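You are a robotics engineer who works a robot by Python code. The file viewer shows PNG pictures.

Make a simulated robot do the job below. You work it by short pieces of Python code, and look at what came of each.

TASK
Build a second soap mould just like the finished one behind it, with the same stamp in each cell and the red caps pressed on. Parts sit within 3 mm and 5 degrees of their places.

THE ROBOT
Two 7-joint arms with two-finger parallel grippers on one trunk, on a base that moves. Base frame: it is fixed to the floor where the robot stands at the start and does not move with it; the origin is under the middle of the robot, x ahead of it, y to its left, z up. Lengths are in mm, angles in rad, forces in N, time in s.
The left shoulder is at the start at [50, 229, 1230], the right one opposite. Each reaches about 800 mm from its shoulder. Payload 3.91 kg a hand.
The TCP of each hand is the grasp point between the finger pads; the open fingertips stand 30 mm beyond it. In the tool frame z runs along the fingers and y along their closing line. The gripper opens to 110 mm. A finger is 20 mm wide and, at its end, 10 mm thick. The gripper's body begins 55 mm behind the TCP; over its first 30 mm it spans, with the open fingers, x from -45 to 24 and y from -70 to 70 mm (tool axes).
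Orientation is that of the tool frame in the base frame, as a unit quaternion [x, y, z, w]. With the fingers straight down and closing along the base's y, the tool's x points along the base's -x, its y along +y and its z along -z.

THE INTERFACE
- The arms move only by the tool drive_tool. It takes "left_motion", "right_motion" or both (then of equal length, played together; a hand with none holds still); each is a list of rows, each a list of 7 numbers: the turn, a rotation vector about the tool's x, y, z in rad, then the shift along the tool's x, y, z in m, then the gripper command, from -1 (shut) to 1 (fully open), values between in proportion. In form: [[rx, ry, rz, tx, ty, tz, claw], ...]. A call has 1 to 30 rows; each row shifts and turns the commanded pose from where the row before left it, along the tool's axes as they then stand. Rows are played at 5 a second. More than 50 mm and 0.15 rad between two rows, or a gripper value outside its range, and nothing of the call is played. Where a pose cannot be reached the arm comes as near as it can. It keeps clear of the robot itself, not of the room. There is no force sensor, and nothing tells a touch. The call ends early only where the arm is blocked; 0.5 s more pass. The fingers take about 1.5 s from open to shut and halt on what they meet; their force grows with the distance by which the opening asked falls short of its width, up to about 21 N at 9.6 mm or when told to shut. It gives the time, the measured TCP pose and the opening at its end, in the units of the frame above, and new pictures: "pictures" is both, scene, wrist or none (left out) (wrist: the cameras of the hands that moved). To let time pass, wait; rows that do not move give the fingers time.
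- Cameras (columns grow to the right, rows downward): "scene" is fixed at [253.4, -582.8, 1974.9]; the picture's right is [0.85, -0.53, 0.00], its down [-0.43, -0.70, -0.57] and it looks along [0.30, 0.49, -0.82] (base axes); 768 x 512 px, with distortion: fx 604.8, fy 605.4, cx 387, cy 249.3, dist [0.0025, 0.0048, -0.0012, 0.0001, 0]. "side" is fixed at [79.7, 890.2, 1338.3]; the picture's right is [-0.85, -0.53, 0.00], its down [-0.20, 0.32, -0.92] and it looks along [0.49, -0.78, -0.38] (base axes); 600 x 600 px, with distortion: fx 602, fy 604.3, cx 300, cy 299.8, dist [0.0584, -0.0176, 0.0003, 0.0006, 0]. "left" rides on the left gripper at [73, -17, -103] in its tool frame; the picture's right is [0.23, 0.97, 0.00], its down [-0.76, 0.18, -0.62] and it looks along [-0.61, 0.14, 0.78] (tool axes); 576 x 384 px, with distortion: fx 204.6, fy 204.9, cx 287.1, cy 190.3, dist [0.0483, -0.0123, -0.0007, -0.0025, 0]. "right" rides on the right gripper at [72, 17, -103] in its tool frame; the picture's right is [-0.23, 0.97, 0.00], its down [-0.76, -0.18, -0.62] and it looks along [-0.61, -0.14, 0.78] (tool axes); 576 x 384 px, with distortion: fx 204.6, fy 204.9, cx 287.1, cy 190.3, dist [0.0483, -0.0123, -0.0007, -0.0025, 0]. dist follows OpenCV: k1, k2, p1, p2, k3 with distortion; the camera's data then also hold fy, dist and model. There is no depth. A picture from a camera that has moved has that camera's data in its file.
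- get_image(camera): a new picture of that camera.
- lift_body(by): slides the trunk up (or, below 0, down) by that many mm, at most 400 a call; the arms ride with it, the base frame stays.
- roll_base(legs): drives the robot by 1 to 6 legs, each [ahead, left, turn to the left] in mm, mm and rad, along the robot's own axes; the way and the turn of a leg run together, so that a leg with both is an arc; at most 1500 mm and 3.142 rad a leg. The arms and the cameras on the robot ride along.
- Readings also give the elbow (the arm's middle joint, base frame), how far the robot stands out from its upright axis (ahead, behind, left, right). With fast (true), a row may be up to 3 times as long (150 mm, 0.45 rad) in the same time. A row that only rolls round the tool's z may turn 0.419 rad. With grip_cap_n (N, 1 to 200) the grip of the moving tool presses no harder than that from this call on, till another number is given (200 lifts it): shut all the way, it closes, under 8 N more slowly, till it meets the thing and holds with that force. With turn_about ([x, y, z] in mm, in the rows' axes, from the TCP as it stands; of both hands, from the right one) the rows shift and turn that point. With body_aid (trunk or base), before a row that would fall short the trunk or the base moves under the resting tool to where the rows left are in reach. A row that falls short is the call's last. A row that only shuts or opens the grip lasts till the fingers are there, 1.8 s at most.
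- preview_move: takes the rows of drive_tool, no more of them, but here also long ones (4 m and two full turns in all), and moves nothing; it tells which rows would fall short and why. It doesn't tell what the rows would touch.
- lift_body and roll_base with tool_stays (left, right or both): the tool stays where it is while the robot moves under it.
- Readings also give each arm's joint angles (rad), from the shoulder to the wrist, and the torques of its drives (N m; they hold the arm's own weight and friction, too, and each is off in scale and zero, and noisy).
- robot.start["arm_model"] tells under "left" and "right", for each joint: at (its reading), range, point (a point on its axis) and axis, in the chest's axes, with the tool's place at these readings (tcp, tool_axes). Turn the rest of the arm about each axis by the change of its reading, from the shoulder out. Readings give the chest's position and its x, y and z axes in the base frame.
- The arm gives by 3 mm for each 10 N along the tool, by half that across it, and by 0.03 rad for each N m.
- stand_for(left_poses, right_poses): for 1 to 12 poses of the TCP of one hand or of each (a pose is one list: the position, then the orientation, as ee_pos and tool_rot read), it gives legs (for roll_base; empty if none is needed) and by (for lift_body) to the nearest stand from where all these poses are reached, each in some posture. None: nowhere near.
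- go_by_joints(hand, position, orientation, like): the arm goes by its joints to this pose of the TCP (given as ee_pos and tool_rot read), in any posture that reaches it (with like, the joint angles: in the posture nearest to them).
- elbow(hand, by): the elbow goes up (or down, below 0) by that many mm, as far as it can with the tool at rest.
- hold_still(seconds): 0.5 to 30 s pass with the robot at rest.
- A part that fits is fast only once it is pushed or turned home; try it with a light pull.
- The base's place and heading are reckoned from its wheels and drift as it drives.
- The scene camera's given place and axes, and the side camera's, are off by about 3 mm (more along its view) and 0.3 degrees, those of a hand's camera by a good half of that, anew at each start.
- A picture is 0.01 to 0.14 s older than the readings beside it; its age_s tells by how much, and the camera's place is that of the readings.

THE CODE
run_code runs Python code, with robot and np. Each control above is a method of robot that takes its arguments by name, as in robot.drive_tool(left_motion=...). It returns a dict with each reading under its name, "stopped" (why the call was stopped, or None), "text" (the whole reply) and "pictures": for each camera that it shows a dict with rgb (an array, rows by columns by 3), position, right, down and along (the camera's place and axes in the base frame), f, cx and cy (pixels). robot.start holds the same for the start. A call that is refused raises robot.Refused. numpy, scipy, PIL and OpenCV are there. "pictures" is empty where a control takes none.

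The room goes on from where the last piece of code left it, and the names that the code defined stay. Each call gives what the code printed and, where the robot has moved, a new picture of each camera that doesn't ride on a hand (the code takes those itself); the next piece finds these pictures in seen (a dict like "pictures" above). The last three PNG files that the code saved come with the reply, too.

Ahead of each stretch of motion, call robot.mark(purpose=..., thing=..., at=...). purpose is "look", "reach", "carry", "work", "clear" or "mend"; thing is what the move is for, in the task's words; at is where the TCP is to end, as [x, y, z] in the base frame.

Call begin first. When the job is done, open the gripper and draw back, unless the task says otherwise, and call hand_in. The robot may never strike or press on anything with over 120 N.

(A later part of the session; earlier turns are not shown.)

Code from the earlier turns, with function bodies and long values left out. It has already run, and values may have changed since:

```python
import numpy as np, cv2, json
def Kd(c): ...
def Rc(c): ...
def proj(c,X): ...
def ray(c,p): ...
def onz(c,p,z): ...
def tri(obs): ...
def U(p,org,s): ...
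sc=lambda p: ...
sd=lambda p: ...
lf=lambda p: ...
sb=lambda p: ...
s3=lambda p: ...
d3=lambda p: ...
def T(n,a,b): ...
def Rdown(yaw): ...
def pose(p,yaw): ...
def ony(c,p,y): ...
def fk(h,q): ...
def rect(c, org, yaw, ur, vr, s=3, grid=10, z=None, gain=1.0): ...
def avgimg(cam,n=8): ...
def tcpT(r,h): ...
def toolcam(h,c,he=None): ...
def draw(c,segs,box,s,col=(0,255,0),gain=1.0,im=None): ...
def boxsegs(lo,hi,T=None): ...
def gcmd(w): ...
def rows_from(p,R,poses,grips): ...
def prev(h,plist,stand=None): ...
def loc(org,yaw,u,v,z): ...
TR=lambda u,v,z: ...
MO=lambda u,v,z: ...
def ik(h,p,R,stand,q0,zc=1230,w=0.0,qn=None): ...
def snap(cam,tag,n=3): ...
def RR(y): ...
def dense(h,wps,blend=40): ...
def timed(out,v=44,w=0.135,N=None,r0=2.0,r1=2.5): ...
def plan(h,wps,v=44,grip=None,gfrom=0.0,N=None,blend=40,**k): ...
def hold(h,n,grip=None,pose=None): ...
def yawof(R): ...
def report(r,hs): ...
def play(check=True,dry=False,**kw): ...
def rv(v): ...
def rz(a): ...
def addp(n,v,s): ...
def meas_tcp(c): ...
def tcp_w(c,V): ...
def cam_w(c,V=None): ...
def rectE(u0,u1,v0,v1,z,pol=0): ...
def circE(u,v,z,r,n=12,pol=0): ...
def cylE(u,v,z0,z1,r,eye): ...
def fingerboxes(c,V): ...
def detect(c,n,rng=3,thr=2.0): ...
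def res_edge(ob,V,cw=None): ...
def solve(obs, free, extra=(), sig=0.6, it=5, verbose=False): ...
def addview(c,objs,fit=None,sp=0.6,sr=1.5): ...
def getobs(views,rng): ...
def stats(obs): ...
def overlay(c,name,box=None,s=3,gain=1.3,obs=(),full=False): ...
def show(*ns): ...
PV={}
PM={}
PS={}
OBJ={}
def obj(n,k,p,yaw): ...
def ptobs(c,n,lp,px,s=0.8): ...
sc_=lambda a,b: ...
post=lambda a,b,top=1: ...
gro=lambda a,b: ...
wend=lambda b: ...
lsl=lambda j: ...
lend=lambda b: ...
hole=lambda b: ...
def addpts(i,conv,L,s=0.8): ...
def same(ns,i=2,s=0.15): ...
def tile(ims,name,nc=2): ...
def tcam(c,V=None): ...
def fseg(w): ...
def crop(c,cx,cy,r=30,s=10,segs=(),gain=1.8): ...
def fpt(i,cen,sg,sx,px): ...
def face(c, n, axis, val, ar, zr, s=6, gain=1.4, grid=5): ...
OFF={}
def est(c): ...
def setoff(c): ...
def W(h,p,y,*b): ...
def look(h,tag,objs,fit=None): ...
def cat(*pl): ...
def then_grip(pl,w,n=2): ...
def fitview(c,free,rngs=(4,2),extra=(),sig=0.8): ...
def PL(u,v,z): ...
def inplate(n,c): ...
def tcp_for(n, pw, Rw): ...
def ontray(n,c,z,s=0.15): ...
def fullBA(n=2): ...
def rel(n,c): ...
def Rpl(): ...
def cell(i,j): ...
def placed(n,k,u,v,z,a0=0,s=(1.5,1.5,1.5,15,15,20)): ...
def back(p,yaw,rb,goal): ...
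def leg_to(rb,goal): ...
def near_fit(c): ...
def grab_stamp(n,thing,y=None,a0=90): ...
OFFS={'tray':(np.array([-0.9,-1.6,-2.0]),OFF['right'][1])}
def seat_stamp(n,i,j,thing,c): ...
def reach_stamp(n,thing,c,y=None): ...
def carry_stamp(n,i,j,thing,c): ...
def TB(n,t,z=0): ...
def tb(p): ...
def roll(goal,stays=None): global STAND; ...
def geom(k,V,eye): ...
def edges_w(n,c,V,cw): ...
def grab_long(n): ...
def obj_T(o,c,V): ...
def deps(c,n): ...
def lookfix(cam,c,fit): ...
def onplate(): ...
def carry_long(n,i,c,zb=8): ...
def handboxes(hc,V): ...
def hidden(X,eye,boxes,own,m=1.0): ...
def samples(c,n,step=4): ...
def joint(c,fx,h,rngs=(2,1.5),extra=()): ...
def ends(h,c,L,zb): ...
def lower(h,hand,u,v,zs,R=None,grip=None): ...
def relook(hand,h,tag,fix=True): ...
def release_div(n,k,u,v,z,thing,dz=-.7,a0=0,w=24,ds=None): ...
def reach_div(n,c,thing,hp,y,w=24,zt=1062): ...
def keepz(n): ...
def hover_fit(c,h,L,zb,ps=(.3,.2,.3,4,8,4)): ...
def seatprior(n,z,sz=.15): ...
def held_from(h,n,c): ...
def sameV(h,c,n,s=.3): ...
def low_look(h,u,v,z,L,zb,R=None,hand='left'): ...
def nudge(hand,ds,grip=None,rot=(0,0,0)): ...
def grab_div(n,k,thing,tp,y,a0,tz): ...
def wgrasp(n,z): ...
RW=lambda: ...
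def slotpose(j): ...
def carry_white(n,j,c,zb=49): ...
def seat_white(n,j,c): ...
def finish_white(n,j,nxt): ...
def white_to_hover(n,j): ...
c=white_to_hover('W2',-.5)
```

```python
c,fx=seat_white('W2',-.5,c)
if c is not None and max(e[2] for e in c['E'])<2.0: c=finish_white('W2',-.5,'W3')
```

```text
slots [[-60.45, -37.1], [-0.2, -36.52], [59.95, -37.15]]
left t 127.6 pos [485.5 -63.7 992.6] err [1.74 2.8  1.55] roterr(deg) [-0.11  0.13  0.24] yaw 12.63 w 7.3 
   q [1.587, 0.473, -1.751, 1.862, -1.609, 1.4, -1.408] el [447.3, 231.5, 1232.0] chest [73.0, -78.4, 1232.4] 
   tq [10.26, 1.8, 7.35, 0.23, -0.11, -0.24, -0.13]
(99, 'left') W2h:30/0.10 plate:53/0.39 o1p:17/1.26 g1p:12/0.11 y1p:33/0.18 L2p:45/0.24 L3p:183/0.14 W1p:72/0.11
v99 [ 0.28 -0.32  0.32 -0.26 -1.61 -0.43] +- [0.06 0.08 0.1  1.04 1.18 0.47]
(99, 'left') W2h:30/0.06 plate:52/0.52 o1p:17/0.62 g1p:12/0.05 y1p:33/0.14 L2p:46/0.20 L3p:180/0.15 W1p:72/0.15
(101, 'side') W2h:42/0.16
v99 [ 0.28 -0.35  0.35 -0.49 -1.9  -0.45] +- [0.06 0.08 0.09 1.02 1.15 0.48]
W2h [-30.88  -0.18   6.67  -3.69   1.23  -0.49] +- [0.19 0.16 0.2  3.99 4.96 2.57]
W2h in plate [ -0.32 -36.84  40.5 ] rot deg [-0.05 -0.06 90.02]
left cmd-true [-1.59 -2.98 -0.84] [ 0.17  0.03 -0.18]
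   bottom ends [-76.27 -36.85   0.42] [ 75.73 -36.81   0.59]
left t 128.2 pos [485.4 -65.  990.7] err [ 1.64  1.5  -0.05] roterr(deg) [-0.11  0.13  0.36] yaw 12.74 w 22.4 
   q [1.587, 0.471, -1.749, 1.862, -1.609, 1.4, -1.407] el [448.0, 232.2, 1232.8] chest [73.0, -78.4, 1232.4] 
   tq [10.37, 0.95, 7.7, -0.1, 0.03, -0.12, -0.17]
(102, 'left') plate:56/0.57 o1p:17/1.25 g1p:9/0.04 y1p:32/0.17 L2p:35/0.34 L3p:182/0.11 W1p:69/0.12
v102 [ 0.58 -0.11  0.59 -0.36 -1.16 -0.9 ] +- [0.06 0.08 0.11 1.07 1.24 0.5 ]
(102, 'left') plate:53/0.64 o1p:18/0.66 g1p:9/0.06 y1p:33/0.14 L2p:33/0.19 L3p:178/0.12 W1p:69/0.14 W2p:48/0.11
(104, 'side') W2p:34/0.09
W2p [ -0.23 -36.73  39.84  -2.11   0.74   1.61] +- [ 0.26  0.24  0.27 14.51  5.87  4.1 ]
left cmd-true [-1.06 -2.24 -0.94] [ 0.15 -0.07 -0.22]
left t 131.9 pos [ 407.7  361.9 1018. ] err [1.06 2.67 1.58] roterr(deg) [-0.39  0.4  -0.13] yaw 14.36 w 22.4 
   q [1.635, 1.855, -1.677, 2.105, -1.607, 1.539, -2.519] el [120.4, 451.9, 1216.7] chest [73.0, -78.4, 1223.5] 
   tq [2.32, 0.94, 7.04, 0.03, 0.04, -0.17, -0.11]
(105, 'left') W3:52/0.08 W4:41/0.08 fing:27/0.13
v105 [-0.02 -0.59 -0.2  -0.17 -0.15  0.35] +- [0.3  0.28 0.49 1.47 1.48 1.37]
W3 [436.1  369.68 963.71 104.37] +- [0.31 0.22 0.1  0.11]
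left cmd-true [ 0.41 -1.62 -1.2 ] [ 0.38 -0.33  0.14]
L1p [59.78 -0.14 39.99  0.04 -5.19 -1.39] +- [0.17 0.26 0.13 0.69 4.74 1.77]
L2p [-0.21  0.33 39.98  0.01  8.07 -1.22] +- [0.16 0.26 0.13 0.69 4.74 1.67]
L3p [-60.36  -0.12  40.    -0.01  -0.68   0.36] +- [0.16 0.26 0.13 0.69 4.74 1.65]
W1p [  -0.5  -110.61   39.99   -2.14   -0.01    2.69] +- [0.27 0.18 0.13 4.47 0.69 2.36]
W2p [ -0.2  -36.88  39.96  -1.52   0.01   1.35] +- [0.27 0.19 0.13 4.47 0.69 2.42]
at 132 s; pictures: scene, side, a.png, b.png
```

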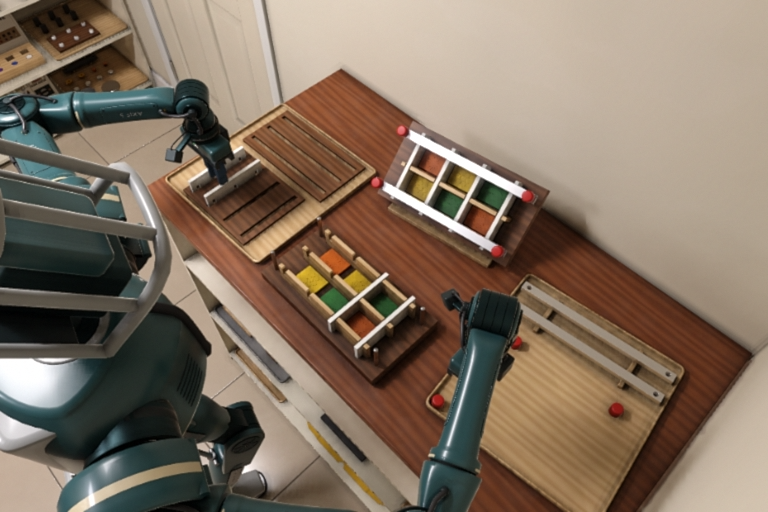

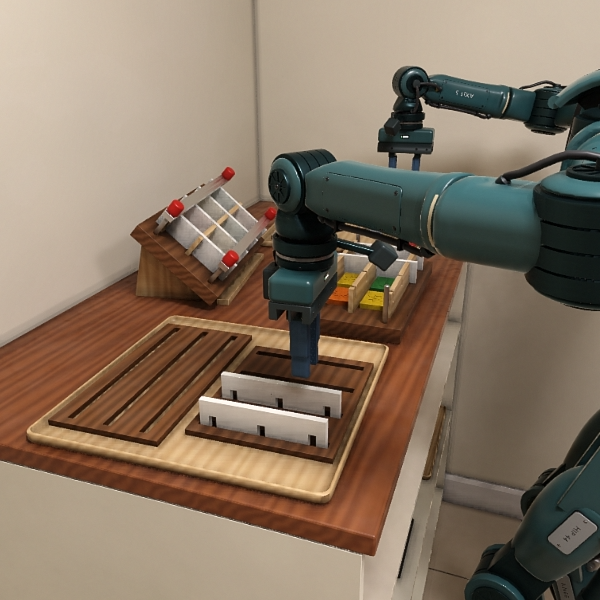

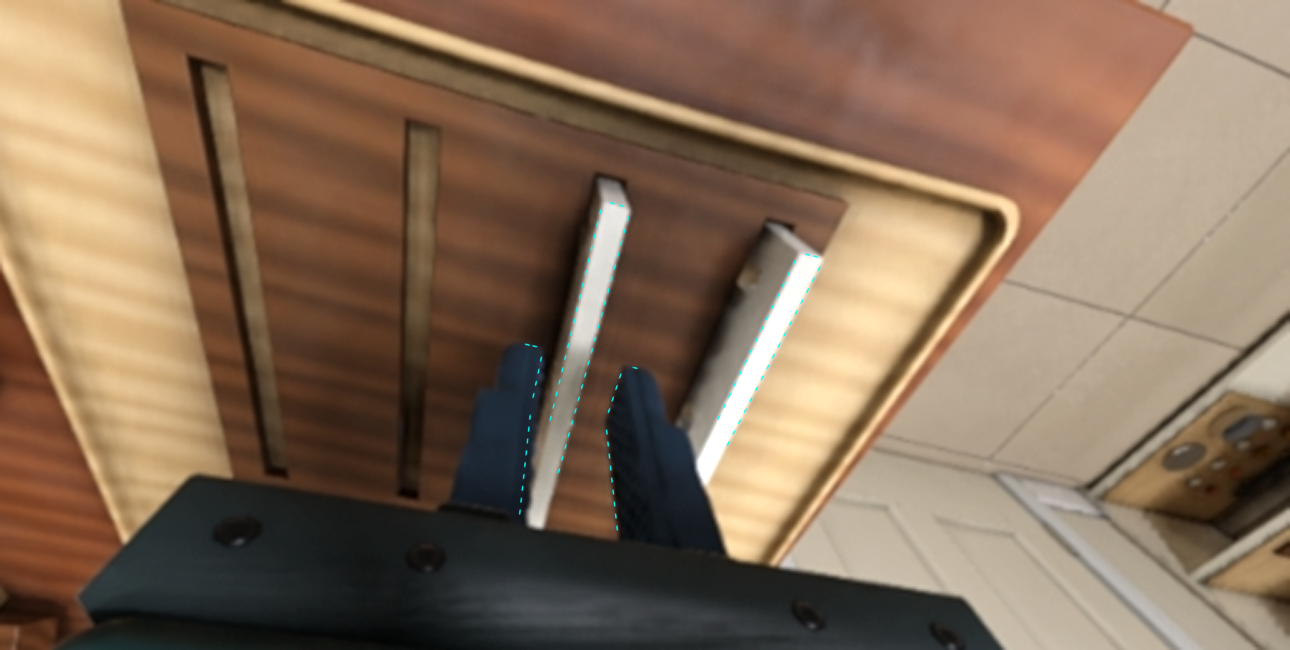

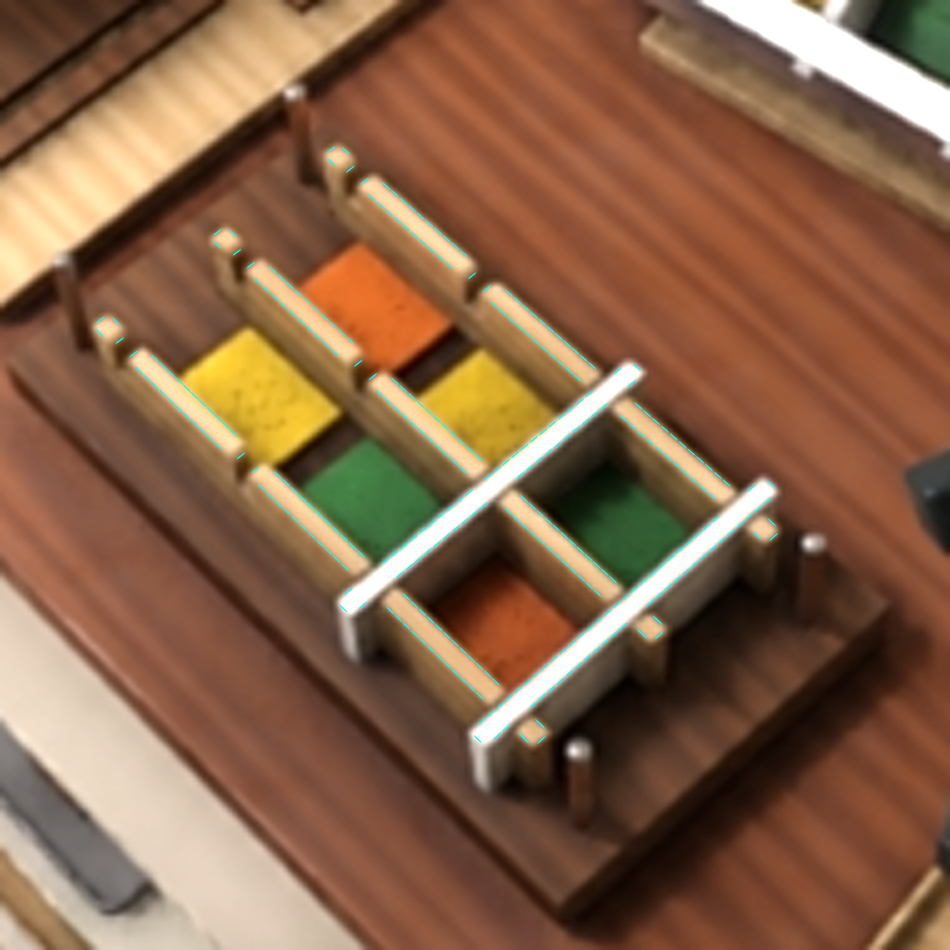

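```python
c=white_to_hover('W3',.5)
```

```text
left t 134.2 pos [406.9 363.  970.1] err [-0.55  2.39  0.59] roterr(deg) [-0.11  0.02 -0.15] yaw 14.36 w 7.5 
   q [1.55, 1.829, -1.78, 2.079, -1.686, 1.367, -2.506] el [128.8, 451.2, 1222.0] chest [72.8, -78.5, 1223.7] 
   tq [2.52, 1.8, 7.2, 0.18, 0.05, -0.12, -0.16]
(108, 'left') W4:51/0.11
v108 [ 0.73 -0.65 -0.29 -0.01 -0.19  0.11] +- [0.23 0.36 0.47 1.49 1.47 1.43]
held from rack [-29.82   0.11   5.49]
(108, 'left') W4:51/0.11 W3h:31/0.07
v108 [ 0.68 -0.67 -0.29 -0.13 -0.2   0.04] +- [0.2  0.34 0.45 1.45 1.46 1.41]
W3h [-29.96  -0.15   5.49   2.37   6.32   0.88] +- [0.22 0.25 0.47 2.92 3.26 4.21]
left cmd-true [ 0.3  -1.51  0.5 ] [ 0.12 -0.02  0.13]
slots [[-60.37, 36.81], [-0.24, 37.26], [59.88, 36.8]]
left t 137.4 pos [ 471.1    6.4 1038.4] err [2.44 0.76 0.14] roterr(deg) [-0.03  0.21  0.41] yaw 12.86 w 7.2 
   q [1.602, 0.721, -1.597, 2.059, -1.553, 1.562, -1.459] el [416.8, 301.1, 1232.4] chest [73.9, -79.8, 1226.0] 
   tq [9.2, 2.02, 7.47, -0.09, -0.04, -0.17, -0.13]
(109, 'left') plate:55/0.27 o1p:26/0.38 g2p:5/0.17 y2p:9/0.33 g1p:28/0.13 y1p:16/0.21 L1p:6/0.05 L2p:82/0.13 L3p:148/0.16 W1p:104/0.10 W2p:77/0.12
v109 [ 0.32  0.09  0.25 -0.15  0.3  -1.22] +- [0.08 0.1  0.13 0.94 1.02 0.46]
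(109, 'left') plate:55/0.29 o1p:26/0.38 g2p:5/0.18 y2p:9/0.35 g1p:28/0.12 y1p:16/0.24 L1p:6/0.04 L2p:82/0.13 L3p:148/0.16 W1p:104/0.10 W2p:77/0.14 W3h:44/0.19
(110, 'scene') W3h:14/0.23
(111, 'side') W3h:90/0.16
v109 [ 0.29  0.07  0.3   0.18  0.29 -1.11] +- [0.08 0.1  0.12 0.9  1.02 0.46]
W3h [-30.02  -0.17   5.28   3.9    7.33   1.04] +- [0.18 0.15 0.17 3.07 3.51 2.51]
W3h in plate [-0.79 35.09 88.09] rot deg [ 0.36  0.1  90.1 ]
left cmd-true [-1.44 -0.97  0.15] [-0.03 -0.25 -0.29]
   bottom ends [-76.99  35.07  48.48] [75.01 35.34 47.71]
at 137 s; pictures: scene, side, c.png, a.png, b.png
```

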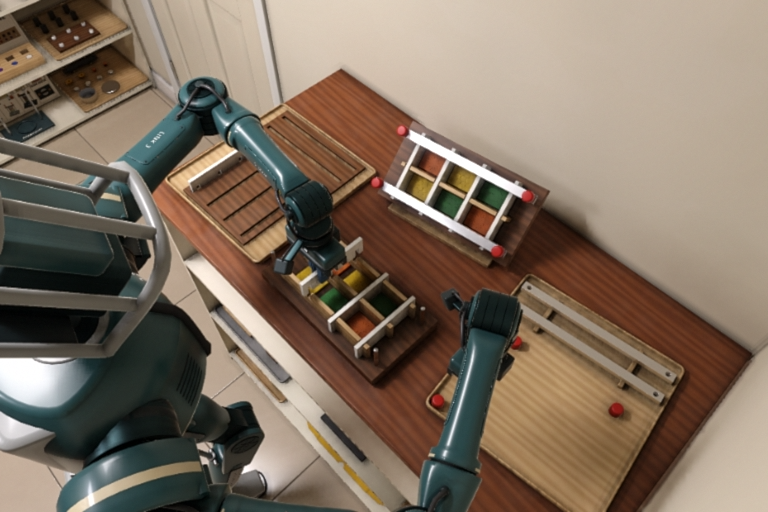

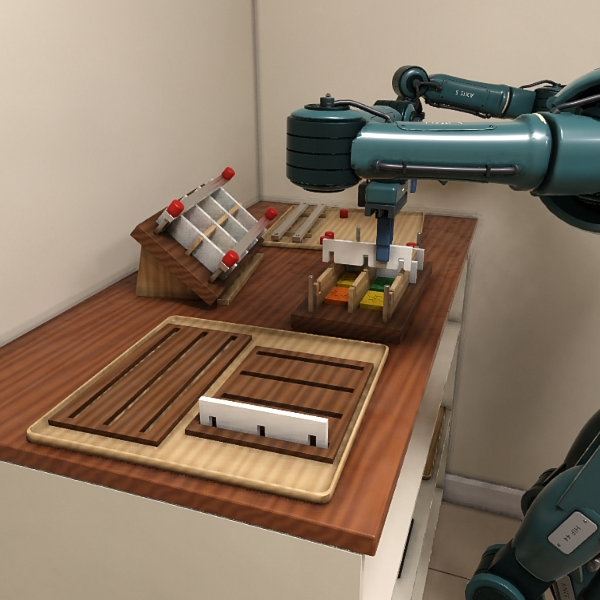

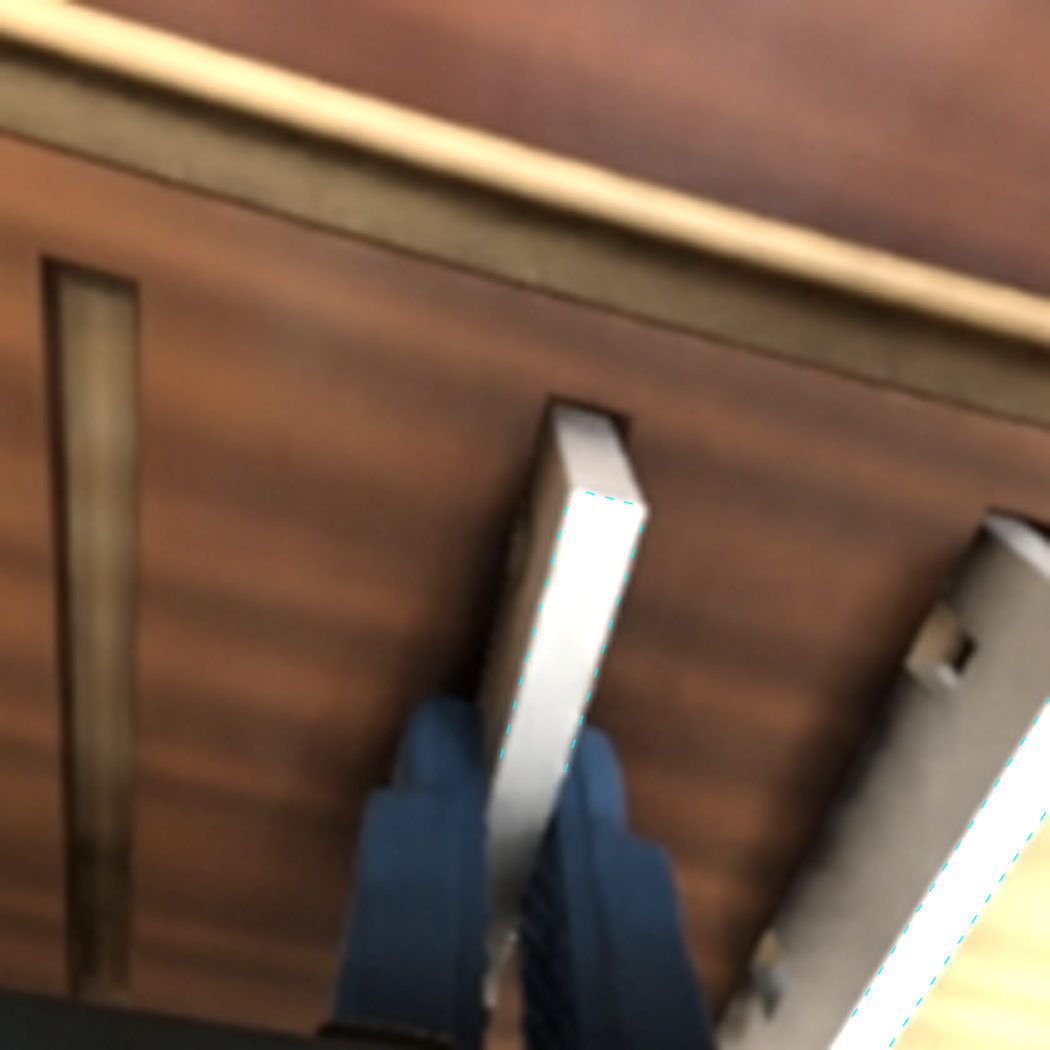

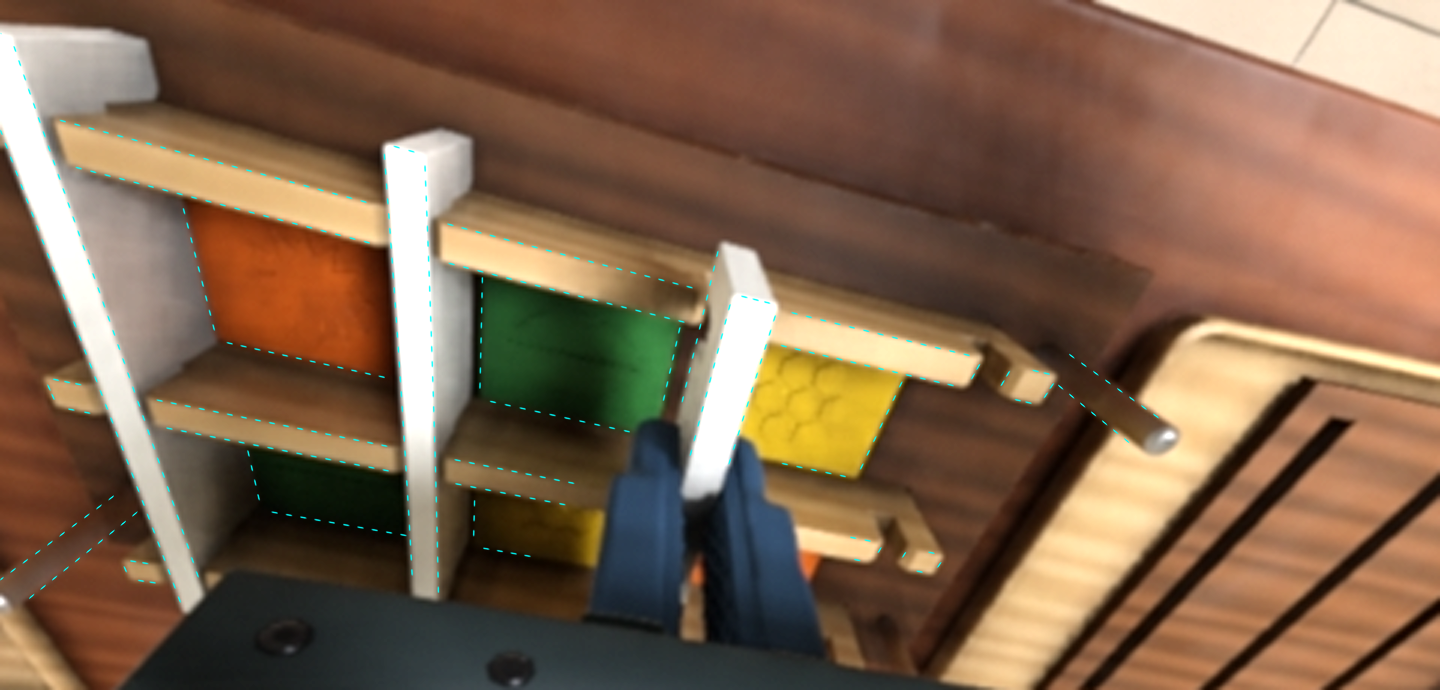

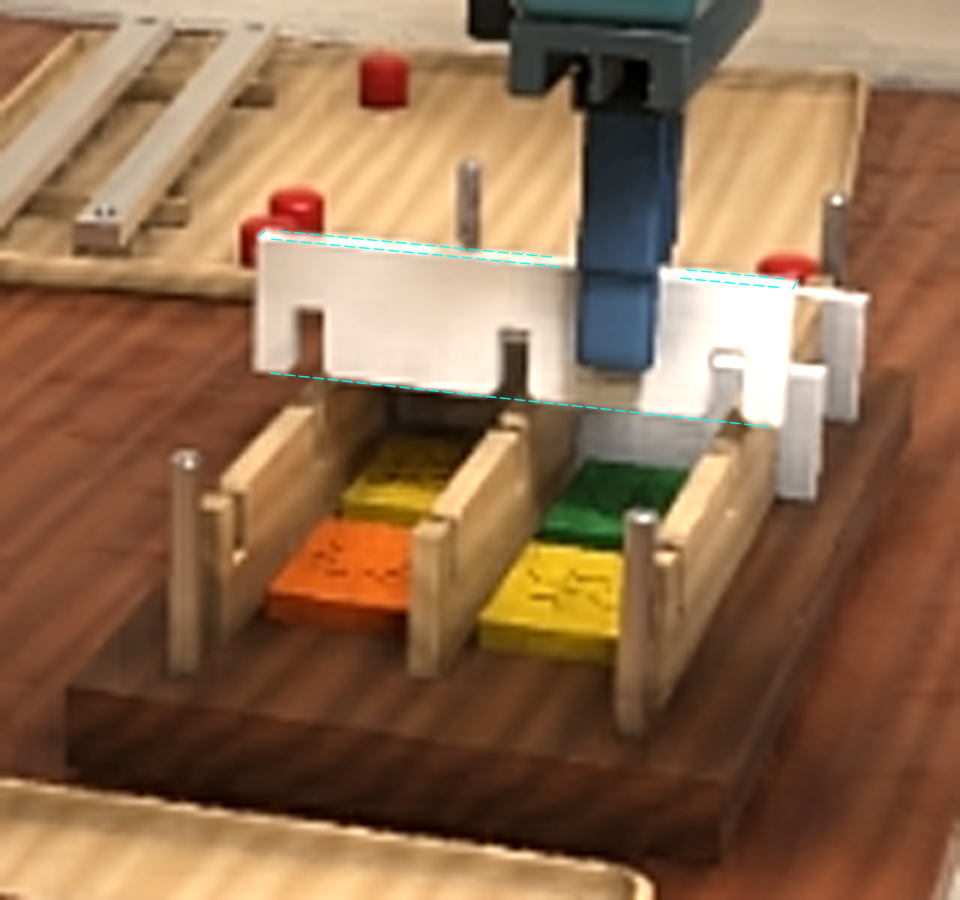

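```python
c,fx=seat_white('W3',.5,c)
if c is not None and max(e[2] for e in c['E'])<2.0: c=finish_white('W3',.5,'W4')
```

```text
slots [[-60.37, 36.81], [-0.24, 37.26], [59.88, 36.8]]
left t 139.2 pos [470.8   9.7 991.9] err [2.06 2.06 1.29] roterr(deg) [-0.13  0.28 -0.06] yaw 12.29 w 7.2 
   q [1.531, 0.728, -1.676, 2.059, -1.667, 1.471, -1.468] el [416.6, 301.3, 1212.7] chest [74.0, -79.8, 1225.7] 
   tq [9.15, 1.25, 7.36, 0.34, -0.01, -0.17, -0.16]
(112, 'left') W3h:27/0.12 plate:57/0.52 o1p:30/0.45 g2p:3/0.16 g1p:17/2.48 y1p:12/0.22 L1p:10/0.03 L2p:78/0.13 L3p:198/0.18 W1p:78/0.17 W2p:73/0.14
v112 [ 0.23 -0.65  0.06 -0.19 -0.96 -0.24] +- [0.05 0.06 0.09 0.78 0.92 0.38]
(112, 'left') W3h:31/0.07 plate:58/0.58 o1p:30/0.44 g2p:3/0.11 g1p:17/0.21 y1p:12/0.26 L1p:10/0.06 L2p:77/0.13 L3p:199/0.19 W1p:80/0.15 W2p:73/0.15
(113, 'scene') W3h:7/0.11
(114, 'side') W3h:45/0.08
v112 [ 0.25 -0.67  0.03 -0.19 -1.07 -0.24] +- [0.05 0.06 0.09 0.76 0.9  0.37]
W3h [-30.05  -0.17   5.4    2.39   5.5    0.52] +- [0.18 0.15 0.19 3.99 4.43 2.55]
W3h in plate [ 0.16 37.44 40.62] rot deg [-0.19 -0.01 89.66]
left cmd-true [-1.65 -1.73  0.03] [ 0.16 -0.18  0.08]
   bottom ends [-75.75  37.81   0.45] [76.25 36.9   0.8 ]
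left t 139.9 pos [469.4  10.7 992.1] err [0.66 3.06 1.79] roterr(deg) [-0.13  0.28 -0.06] yaw 12.29 w 22.5 
   q [1.531, 0.731, -1.676, 2.063, -1.667, 1.471, -1.466] el [414.9, 303.5, 1210.8] chest [74.0, -79.8, 1225.7] 
   tq [9.2, 1.72, 7.37, 0.2, 0.02, -0.14, -0.18]
(115, 'left') plate:59/0.59 o1p:29/0.37 g2p:3/0.18 g1p:15/0.34 y1p:10/0.14 L1p:10/0.06 L2p:67/0.10 L3p:194/0.19 W1p:77/0.14 W2p:71/0.11
v115 [ 0.74 -0.61 -0.77 -0.66 -0.74 -0.12] +- [0.05 0.06 0.1  0.81 0.93 0.39]
(115, 'left') plate:57/0.61 o1p:29/0.36 g2p:3/0.14 g1p:15/0.28 y1p:10/0.26 L1p:10/0.09 L2p:66/0.12 L3p:198/0.18 W1p:79/0.14 W2p:72/0.13 W3p:50/0.07
(116, 'scene') W3p:4/0.12
(117, 'side') W3p:37/0.09
W3p [-0.42 37.61 39.73 -1.48 -0.48 -4.93] +- [ 0.24  0.21  0.25 14.43  5.11  3.81]
left cmd-true [-0.69 -2.18 -0.29] [ 0.16 -0.2   0.09]
left t 143.3 pos [ 394.4  421.4 1014.8] err [1.46 2.83 0.28] roterr(deg) [-0.35  0.11 -0.14] yaw 14.48 w 22.5 
   q [1.58, 1.939, -1.62, 1.974, -1.592, 1.531, -2.733] el [92.1, 447.2, 1213.8] chest [73.5, -78.8, 1218.3] 
   tq [1.54, 1.65, 7.7, 0.16, 0.05, -0.16, -0.14]
(118, 'left') W4:51/0.09 fing:29/0.19
v118 [-0.17 -0.66 -0.16 -0.2   0.01  0.22] +- [0.4  0.36 0.58 1.49 1.49 1.42]
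W4 [421.65 427.99 963.72 104.45] +- [0.35 0.34 0.1  0.11]
left cmd-true [-0.39 -2.69  0.05] [ 0.31 -0.15  0.15]
L1p [59.71 -0.1  39.99  0.04 -4.92 -1.35] +- [0.17 0.26 0.13 0.69 4.74 1.77]
L2p [-0.26  0.28 39.99  0.03  7.03 -1.21] +- [0.16 0.27 0.13 0.69 4.74 1.7 ]
L3p [-60.31  -0.06  40.01   0.01  -0.77   0.35] +- [0.16 0.26 0.13 0.69 4.74 1.67]
W1p [  -0.45 -110.57   40.     -1.57   -0.01    2.28] +- [0.27 0.17 0.13 4.47 0.69 2.32]
W2p [ -0.18 -36.9   39.99  -1.05  -0.     1.04] +- [0.27 0.19 0.13 4.47 0.69 2.4 ]
W3p [-0.37 37.54 39.95 -1.01 -0.01 -3.68] +- [0.27 0.2  0.13 4.47 0.69 2.42]
at 143 s; pictures: scene, side, a.png, b.png
```

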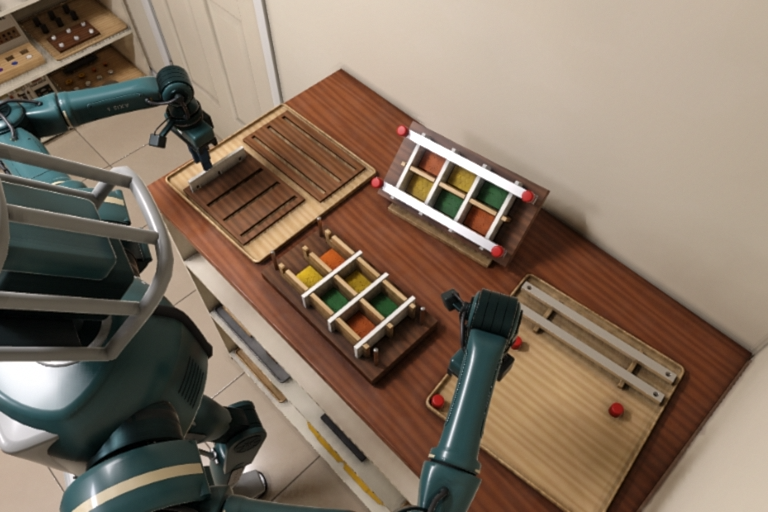

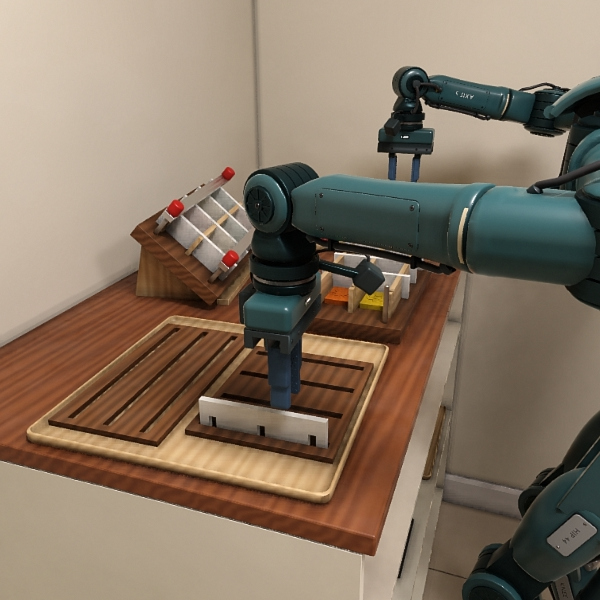

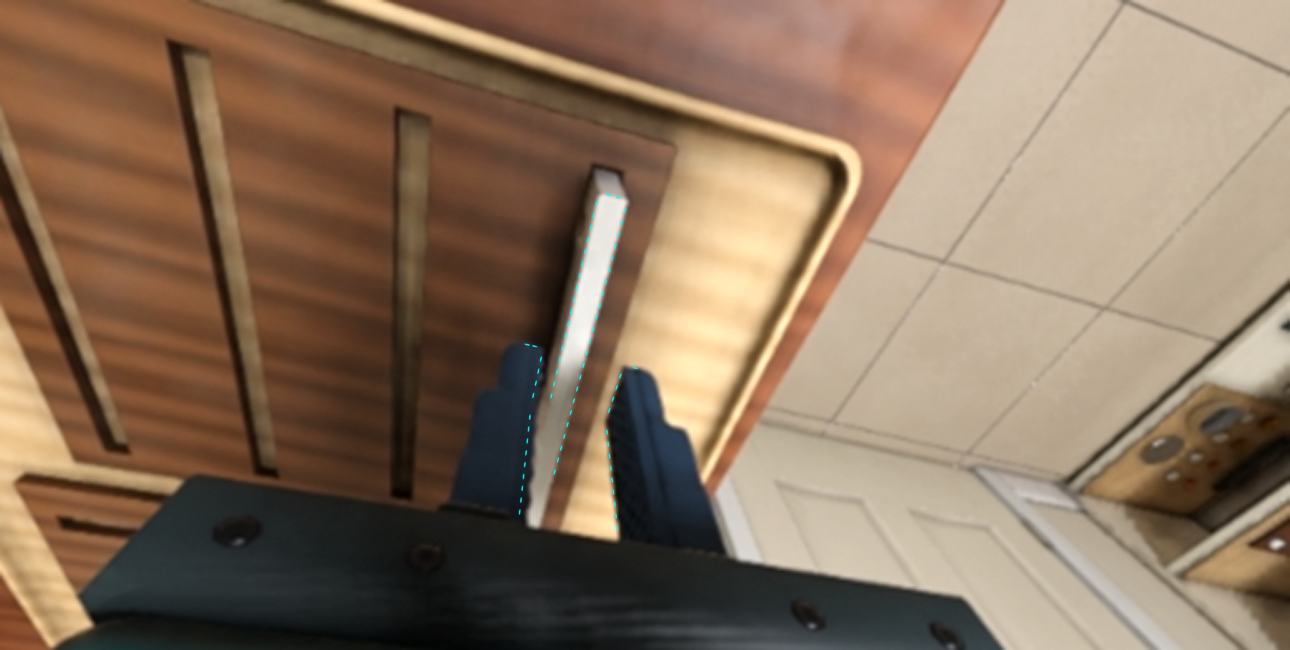

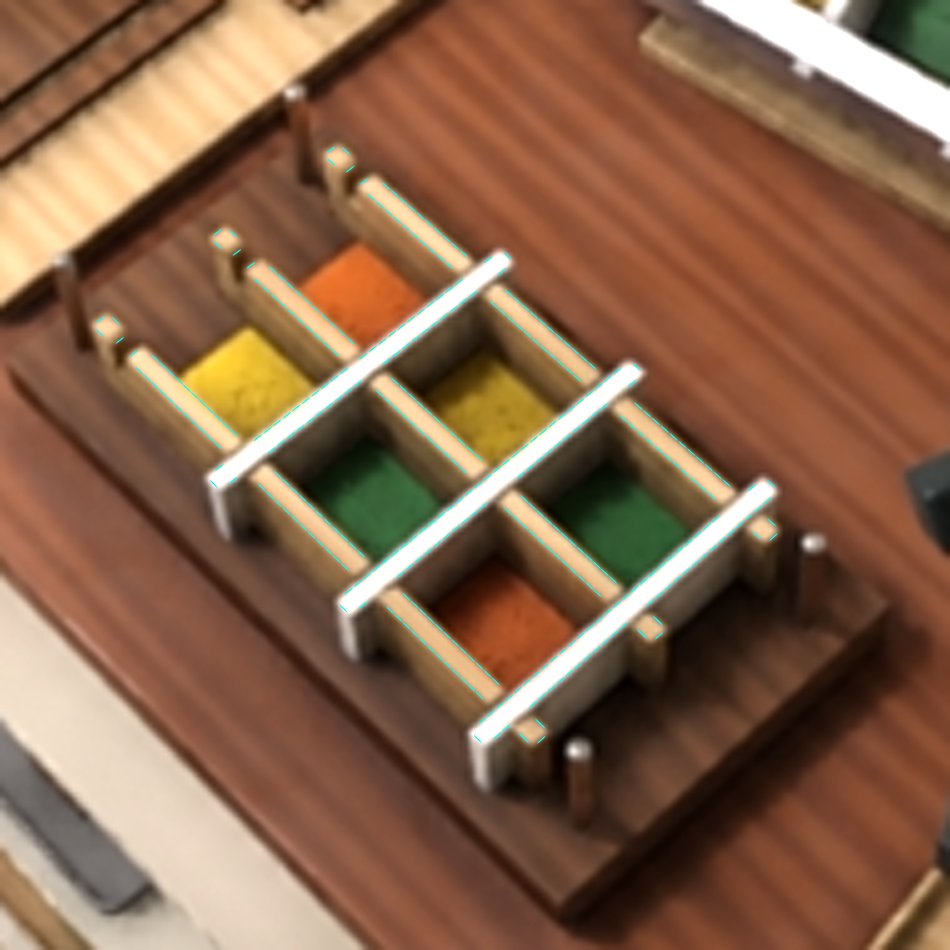

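```python
c=white_to_hover('W4',1.5)
```

```text
left t 145.5 pos [392.3 421.  969.8] err [ 0.09  3.18 -0.97] roterr(deg) [-0.16 -0.06 -0.12] yaw 14.48 w 7.4 
   q [1.518, 1.922, -1.724, 1.962, -1.634, 1.375, -2.723] el [97.6, 448.2, 1219.4] chest [73.3, -78.8, 1218.5] 
   tq [1.56, 1.63, 7.48, -0.15, 0.02, -0.13, -0.13]
held from rack [-30.96  -0.44   5.75]
(121, 'left') W4h:31/0.11
v121 [ 0.52  0.13  0.24 -0.06  0.04  0.  ] +- [0.36 0.59 0.54 1.47 1.49 1.5 ]
W4h [-30.29  -0.19   6.     0.91   2.62  -0.74] +- [0.25 0.25 0.56 2.93 3.29 4.26]
left cmd-true [ 0.15 -3.01  1.16] [0.2  0.   0.16]
slots [[-60.34, 110.74], [-0.2, 111.08], [59.91, 110.7]]
left t 148.7 pos [ 453.3   82.3 1040.5] err [1.09 3.27 0.75] roterr(deg) [-0.26  0.43  0.01] yaw 12.63 w 7.4 
   q [1.494, 1.0, -1.497, 2.213, -1.597, 1.604, -1.59] el [363.2, 371.3, 1221.5] chest [74.4, -77.9, 1234.0] 
   tq [7.7, 2.03, 7.0, 0.2, 0.05, -0.15, -0.21]
(122, 'left') plate:21/0.59 o1p:25/0.50 g2p:15/0.20 y2p:17/0.32 g1p:26/0.26 o2p:8/0.30 y1p:29/0.42 L1p:46/0.09 L2p:107/0.10 L3p:120/0.20 W1p:28/0.08 W2p:103/0.09 W3p:76/0.20
v122 [-0.17 -0.54 -0.3  -0.97 -0.53  0.55] +- [0.1  0.09 0.19 0.9  0.9  0.55]
(122, 'left') plate:21/0.59 o1p:25/0.47 g2p:15/0.19 y2p:17/0.30 g1p:26/0.26 o2p:8/0.31 y1p:29/0.42 L1p:46/0.10 L2p:107/0.10 L3p:118/0.18 W1p:28/0.09 W2p:102/0.09 W3p:76/0.20 W4h:44/0.14
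(123, 'scene') W4h:21/0.16
(124, 'side') W4h:42/0.21
v122 [-0.18 -0.55 -0.3  -0.99 -0.56  0.61] +- [0.1  0.09 0.17 0.84 0.89 0.55]
W4h [-30.26  -0.18   6.02   2.27   3.84   0.6 ] +- [0.18 0.15 0.21 3.09 4.89 2.53]
W4h in plate [ -1.65 112.28  89.18] rot deg [ 0.2   0.41 90.05]
left cmd-true [-0.   -2.76 -0.34] [ 0.29 -0.48 -0.04]
   bottom ends [-77.93 112.12  49.7 ] [ 74.07 112.25  48.66]
at 149 s; pictures: scene, side, c.png, a.png, b.png
```

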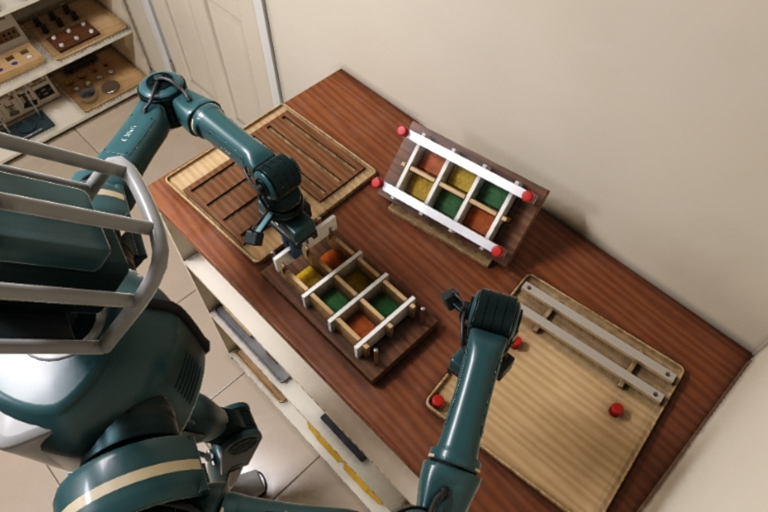

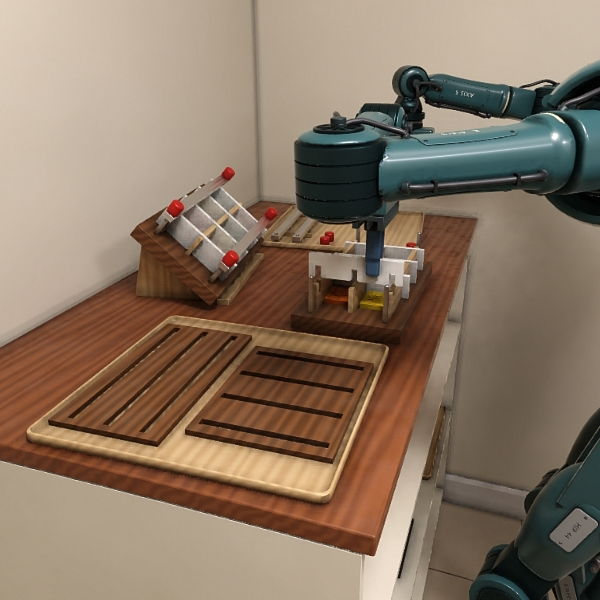

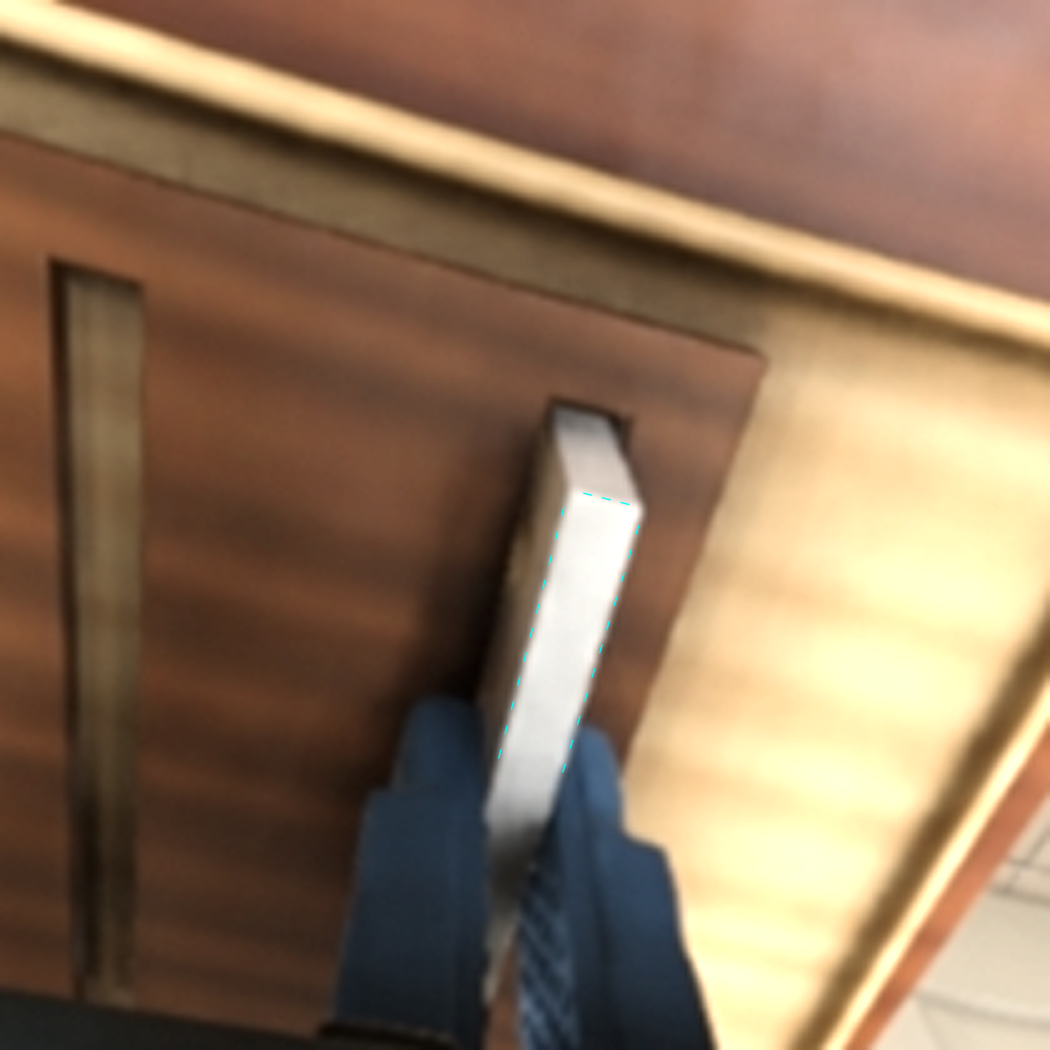

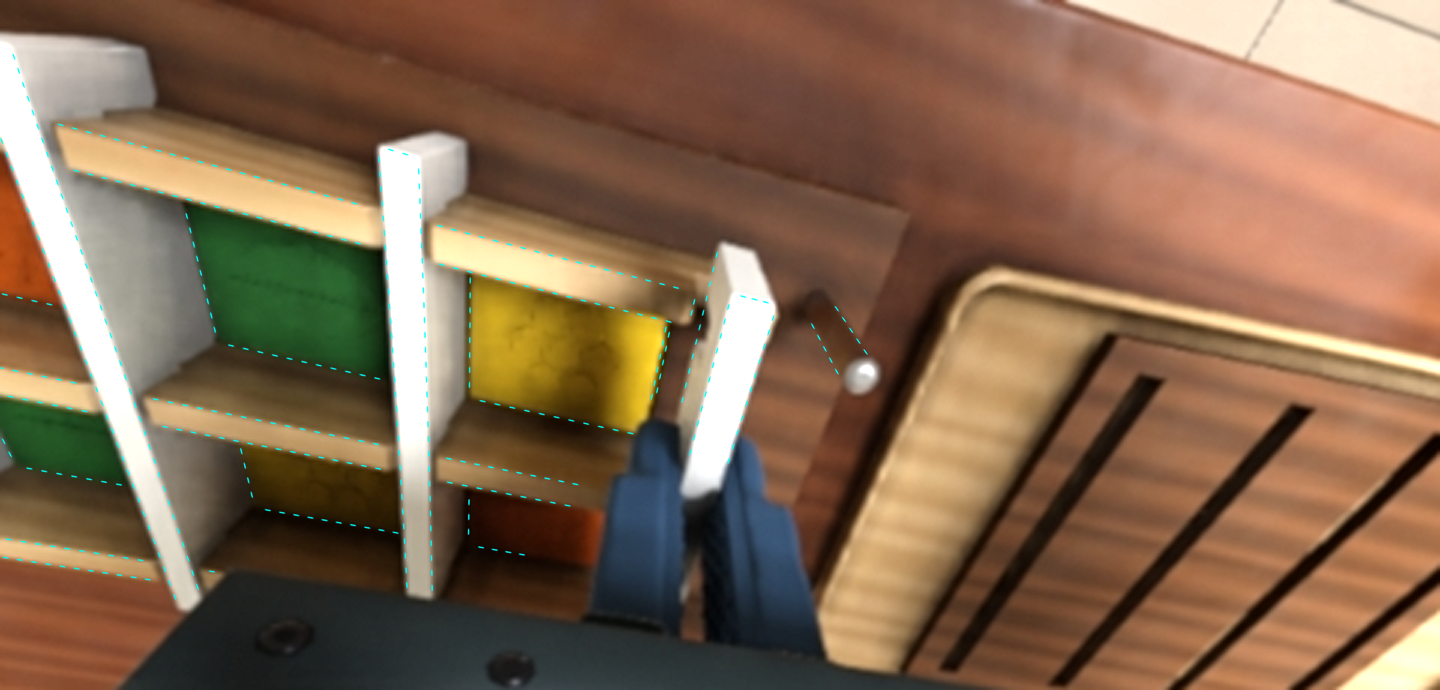

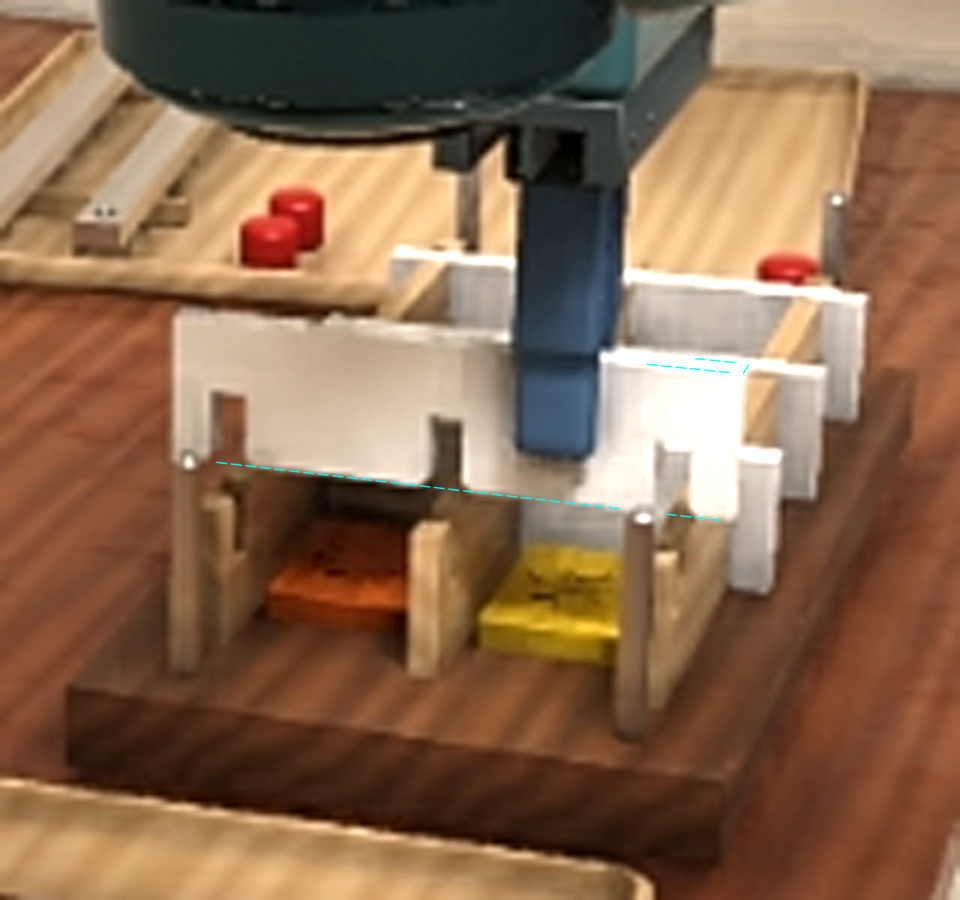

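```python
c,fx=seat_white('W4',1.5,c)
if c is not None and max(e[2] for e in c['E'])<2.0: c=finish_white('W4',1.5,None)
```

```text
slots [[-60.34, 110.74], [-0.2, 111.08], [59.91, 110.7]]
left t 150.6 pos [455.3  79.9 991.3] err [1.41 1.96 0.34] roterr(deg) [-0.3   0.22 -0.06] yaw 12.52 w 7.4 
   q [1.391, 0.99, -1.56, 2.194, -1.74, 1.517, -1.59] el [362.7, 369.8, 1201.3] chest [74.2, -77.9, 1234.0] 
   tq [6.97, 2.22, 6.59, 0.46, 0.07, -0.21, -0.18]
(125, 'left') W4h:31/0.15 plate:21/1.04 g2p:11/0.14 y2p:4/0.43 g1p:30/0.53 y1p:22/0.83 L1p:36/0.12 L2p:89/0.16 L3p:143/0.22 W2p:82/0.17 W3p:66/0.20
v125 [-0.16  0.45 -0.27 -2.15 -1.61  1.43] +- [0.08 0.07 0.16 0.93 0.89 0.57]
(125, 'left') W4h:31/0.05 plate:20/1.02 g2p:11/0.16 y2p:5/0.42 g1p:30/0.58 y1p:22/0.84 L1p:37/0.13 L2p:87/0.15 L3p:143/0.21 W2p:84/0.16 W3p:66/0.19
(126, 'scene') W4h:10/0.17
(127, 'side') W4h:6/0.09
v125 [-0.2   0.47 -0.21 -2.05 -1.44  1.58] +- [0.08 0.07 0.16 0.92 0.88 0.57]
W4h [-30.34  -0.18   6.05   0.91  -1.52  -0.05] +- [0.19 0.15 0.28 4.   7.41 2.63]
W4h in plate [  0.09 110.78  40.68] rot deg [-0.57 -0.39 90.04]
left cmd-true [-0.2  -2.75 -0.29] [ 0.41 -0.14 -0.05]
   bottom ends [-75.48 110.64  -0.13] [ 76.51 110.76   1.49]
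left t 151.3 pos [455.3  79.9 991.1] err [1.41 1.96 0.44] roterr(deg) [-0.31  0.34 -0.06] yaw 12.52 w 22.3 
   q [1.391, 0.988, -1.559, 2.192, -1.738, 1.517, -1.592] el [362.7, 369.8, 1201.3] chest [74.2, -77.9, 1234.0] 
   tq [7.66, 2.14, 7.02, 0.82, -0.05, -0.19, -0.13]
(128, 'left') plate:21/0.96 g2p:11/0.13 y2p:4/0.33 g1p:30/0.50 y1p:20/0.81 L1p:35/0.11 L2p:67/0.24 L3p:145/0.21 W2p:83/0.17 W3p:66/0.24
v128 [-0.17  0.52  0.03 -3.1  -1.29  1.98] +- [0.08 0.07 0.16 0.98 0.89 0.57]
(128, 'left') plate:21/1.04 g2p:11/0.08 y2p:5/0.36 g1p:30/0.50 y1p:19/0.82 L1p:35/0.12 L2p:74/0.16 L3p:143/0.19 W2p:84/0.15 W3p:66/0.21 W4p:51/0.09
(129, 'scene') W4p:9/0.15
(130, 'side') W4p:7/0.09
W4p [  0.07 110.84  39.95  -0.08  -2.2    1.23] +- [ 0.25  0.25  0.8  14.75 11.6   4.13]
left cmd-true [-0.22 -2.77 -0.35] [ 0.43 -0.27 -0.06]
at 151 s; pictures: scene, side, a.png, b.png
```

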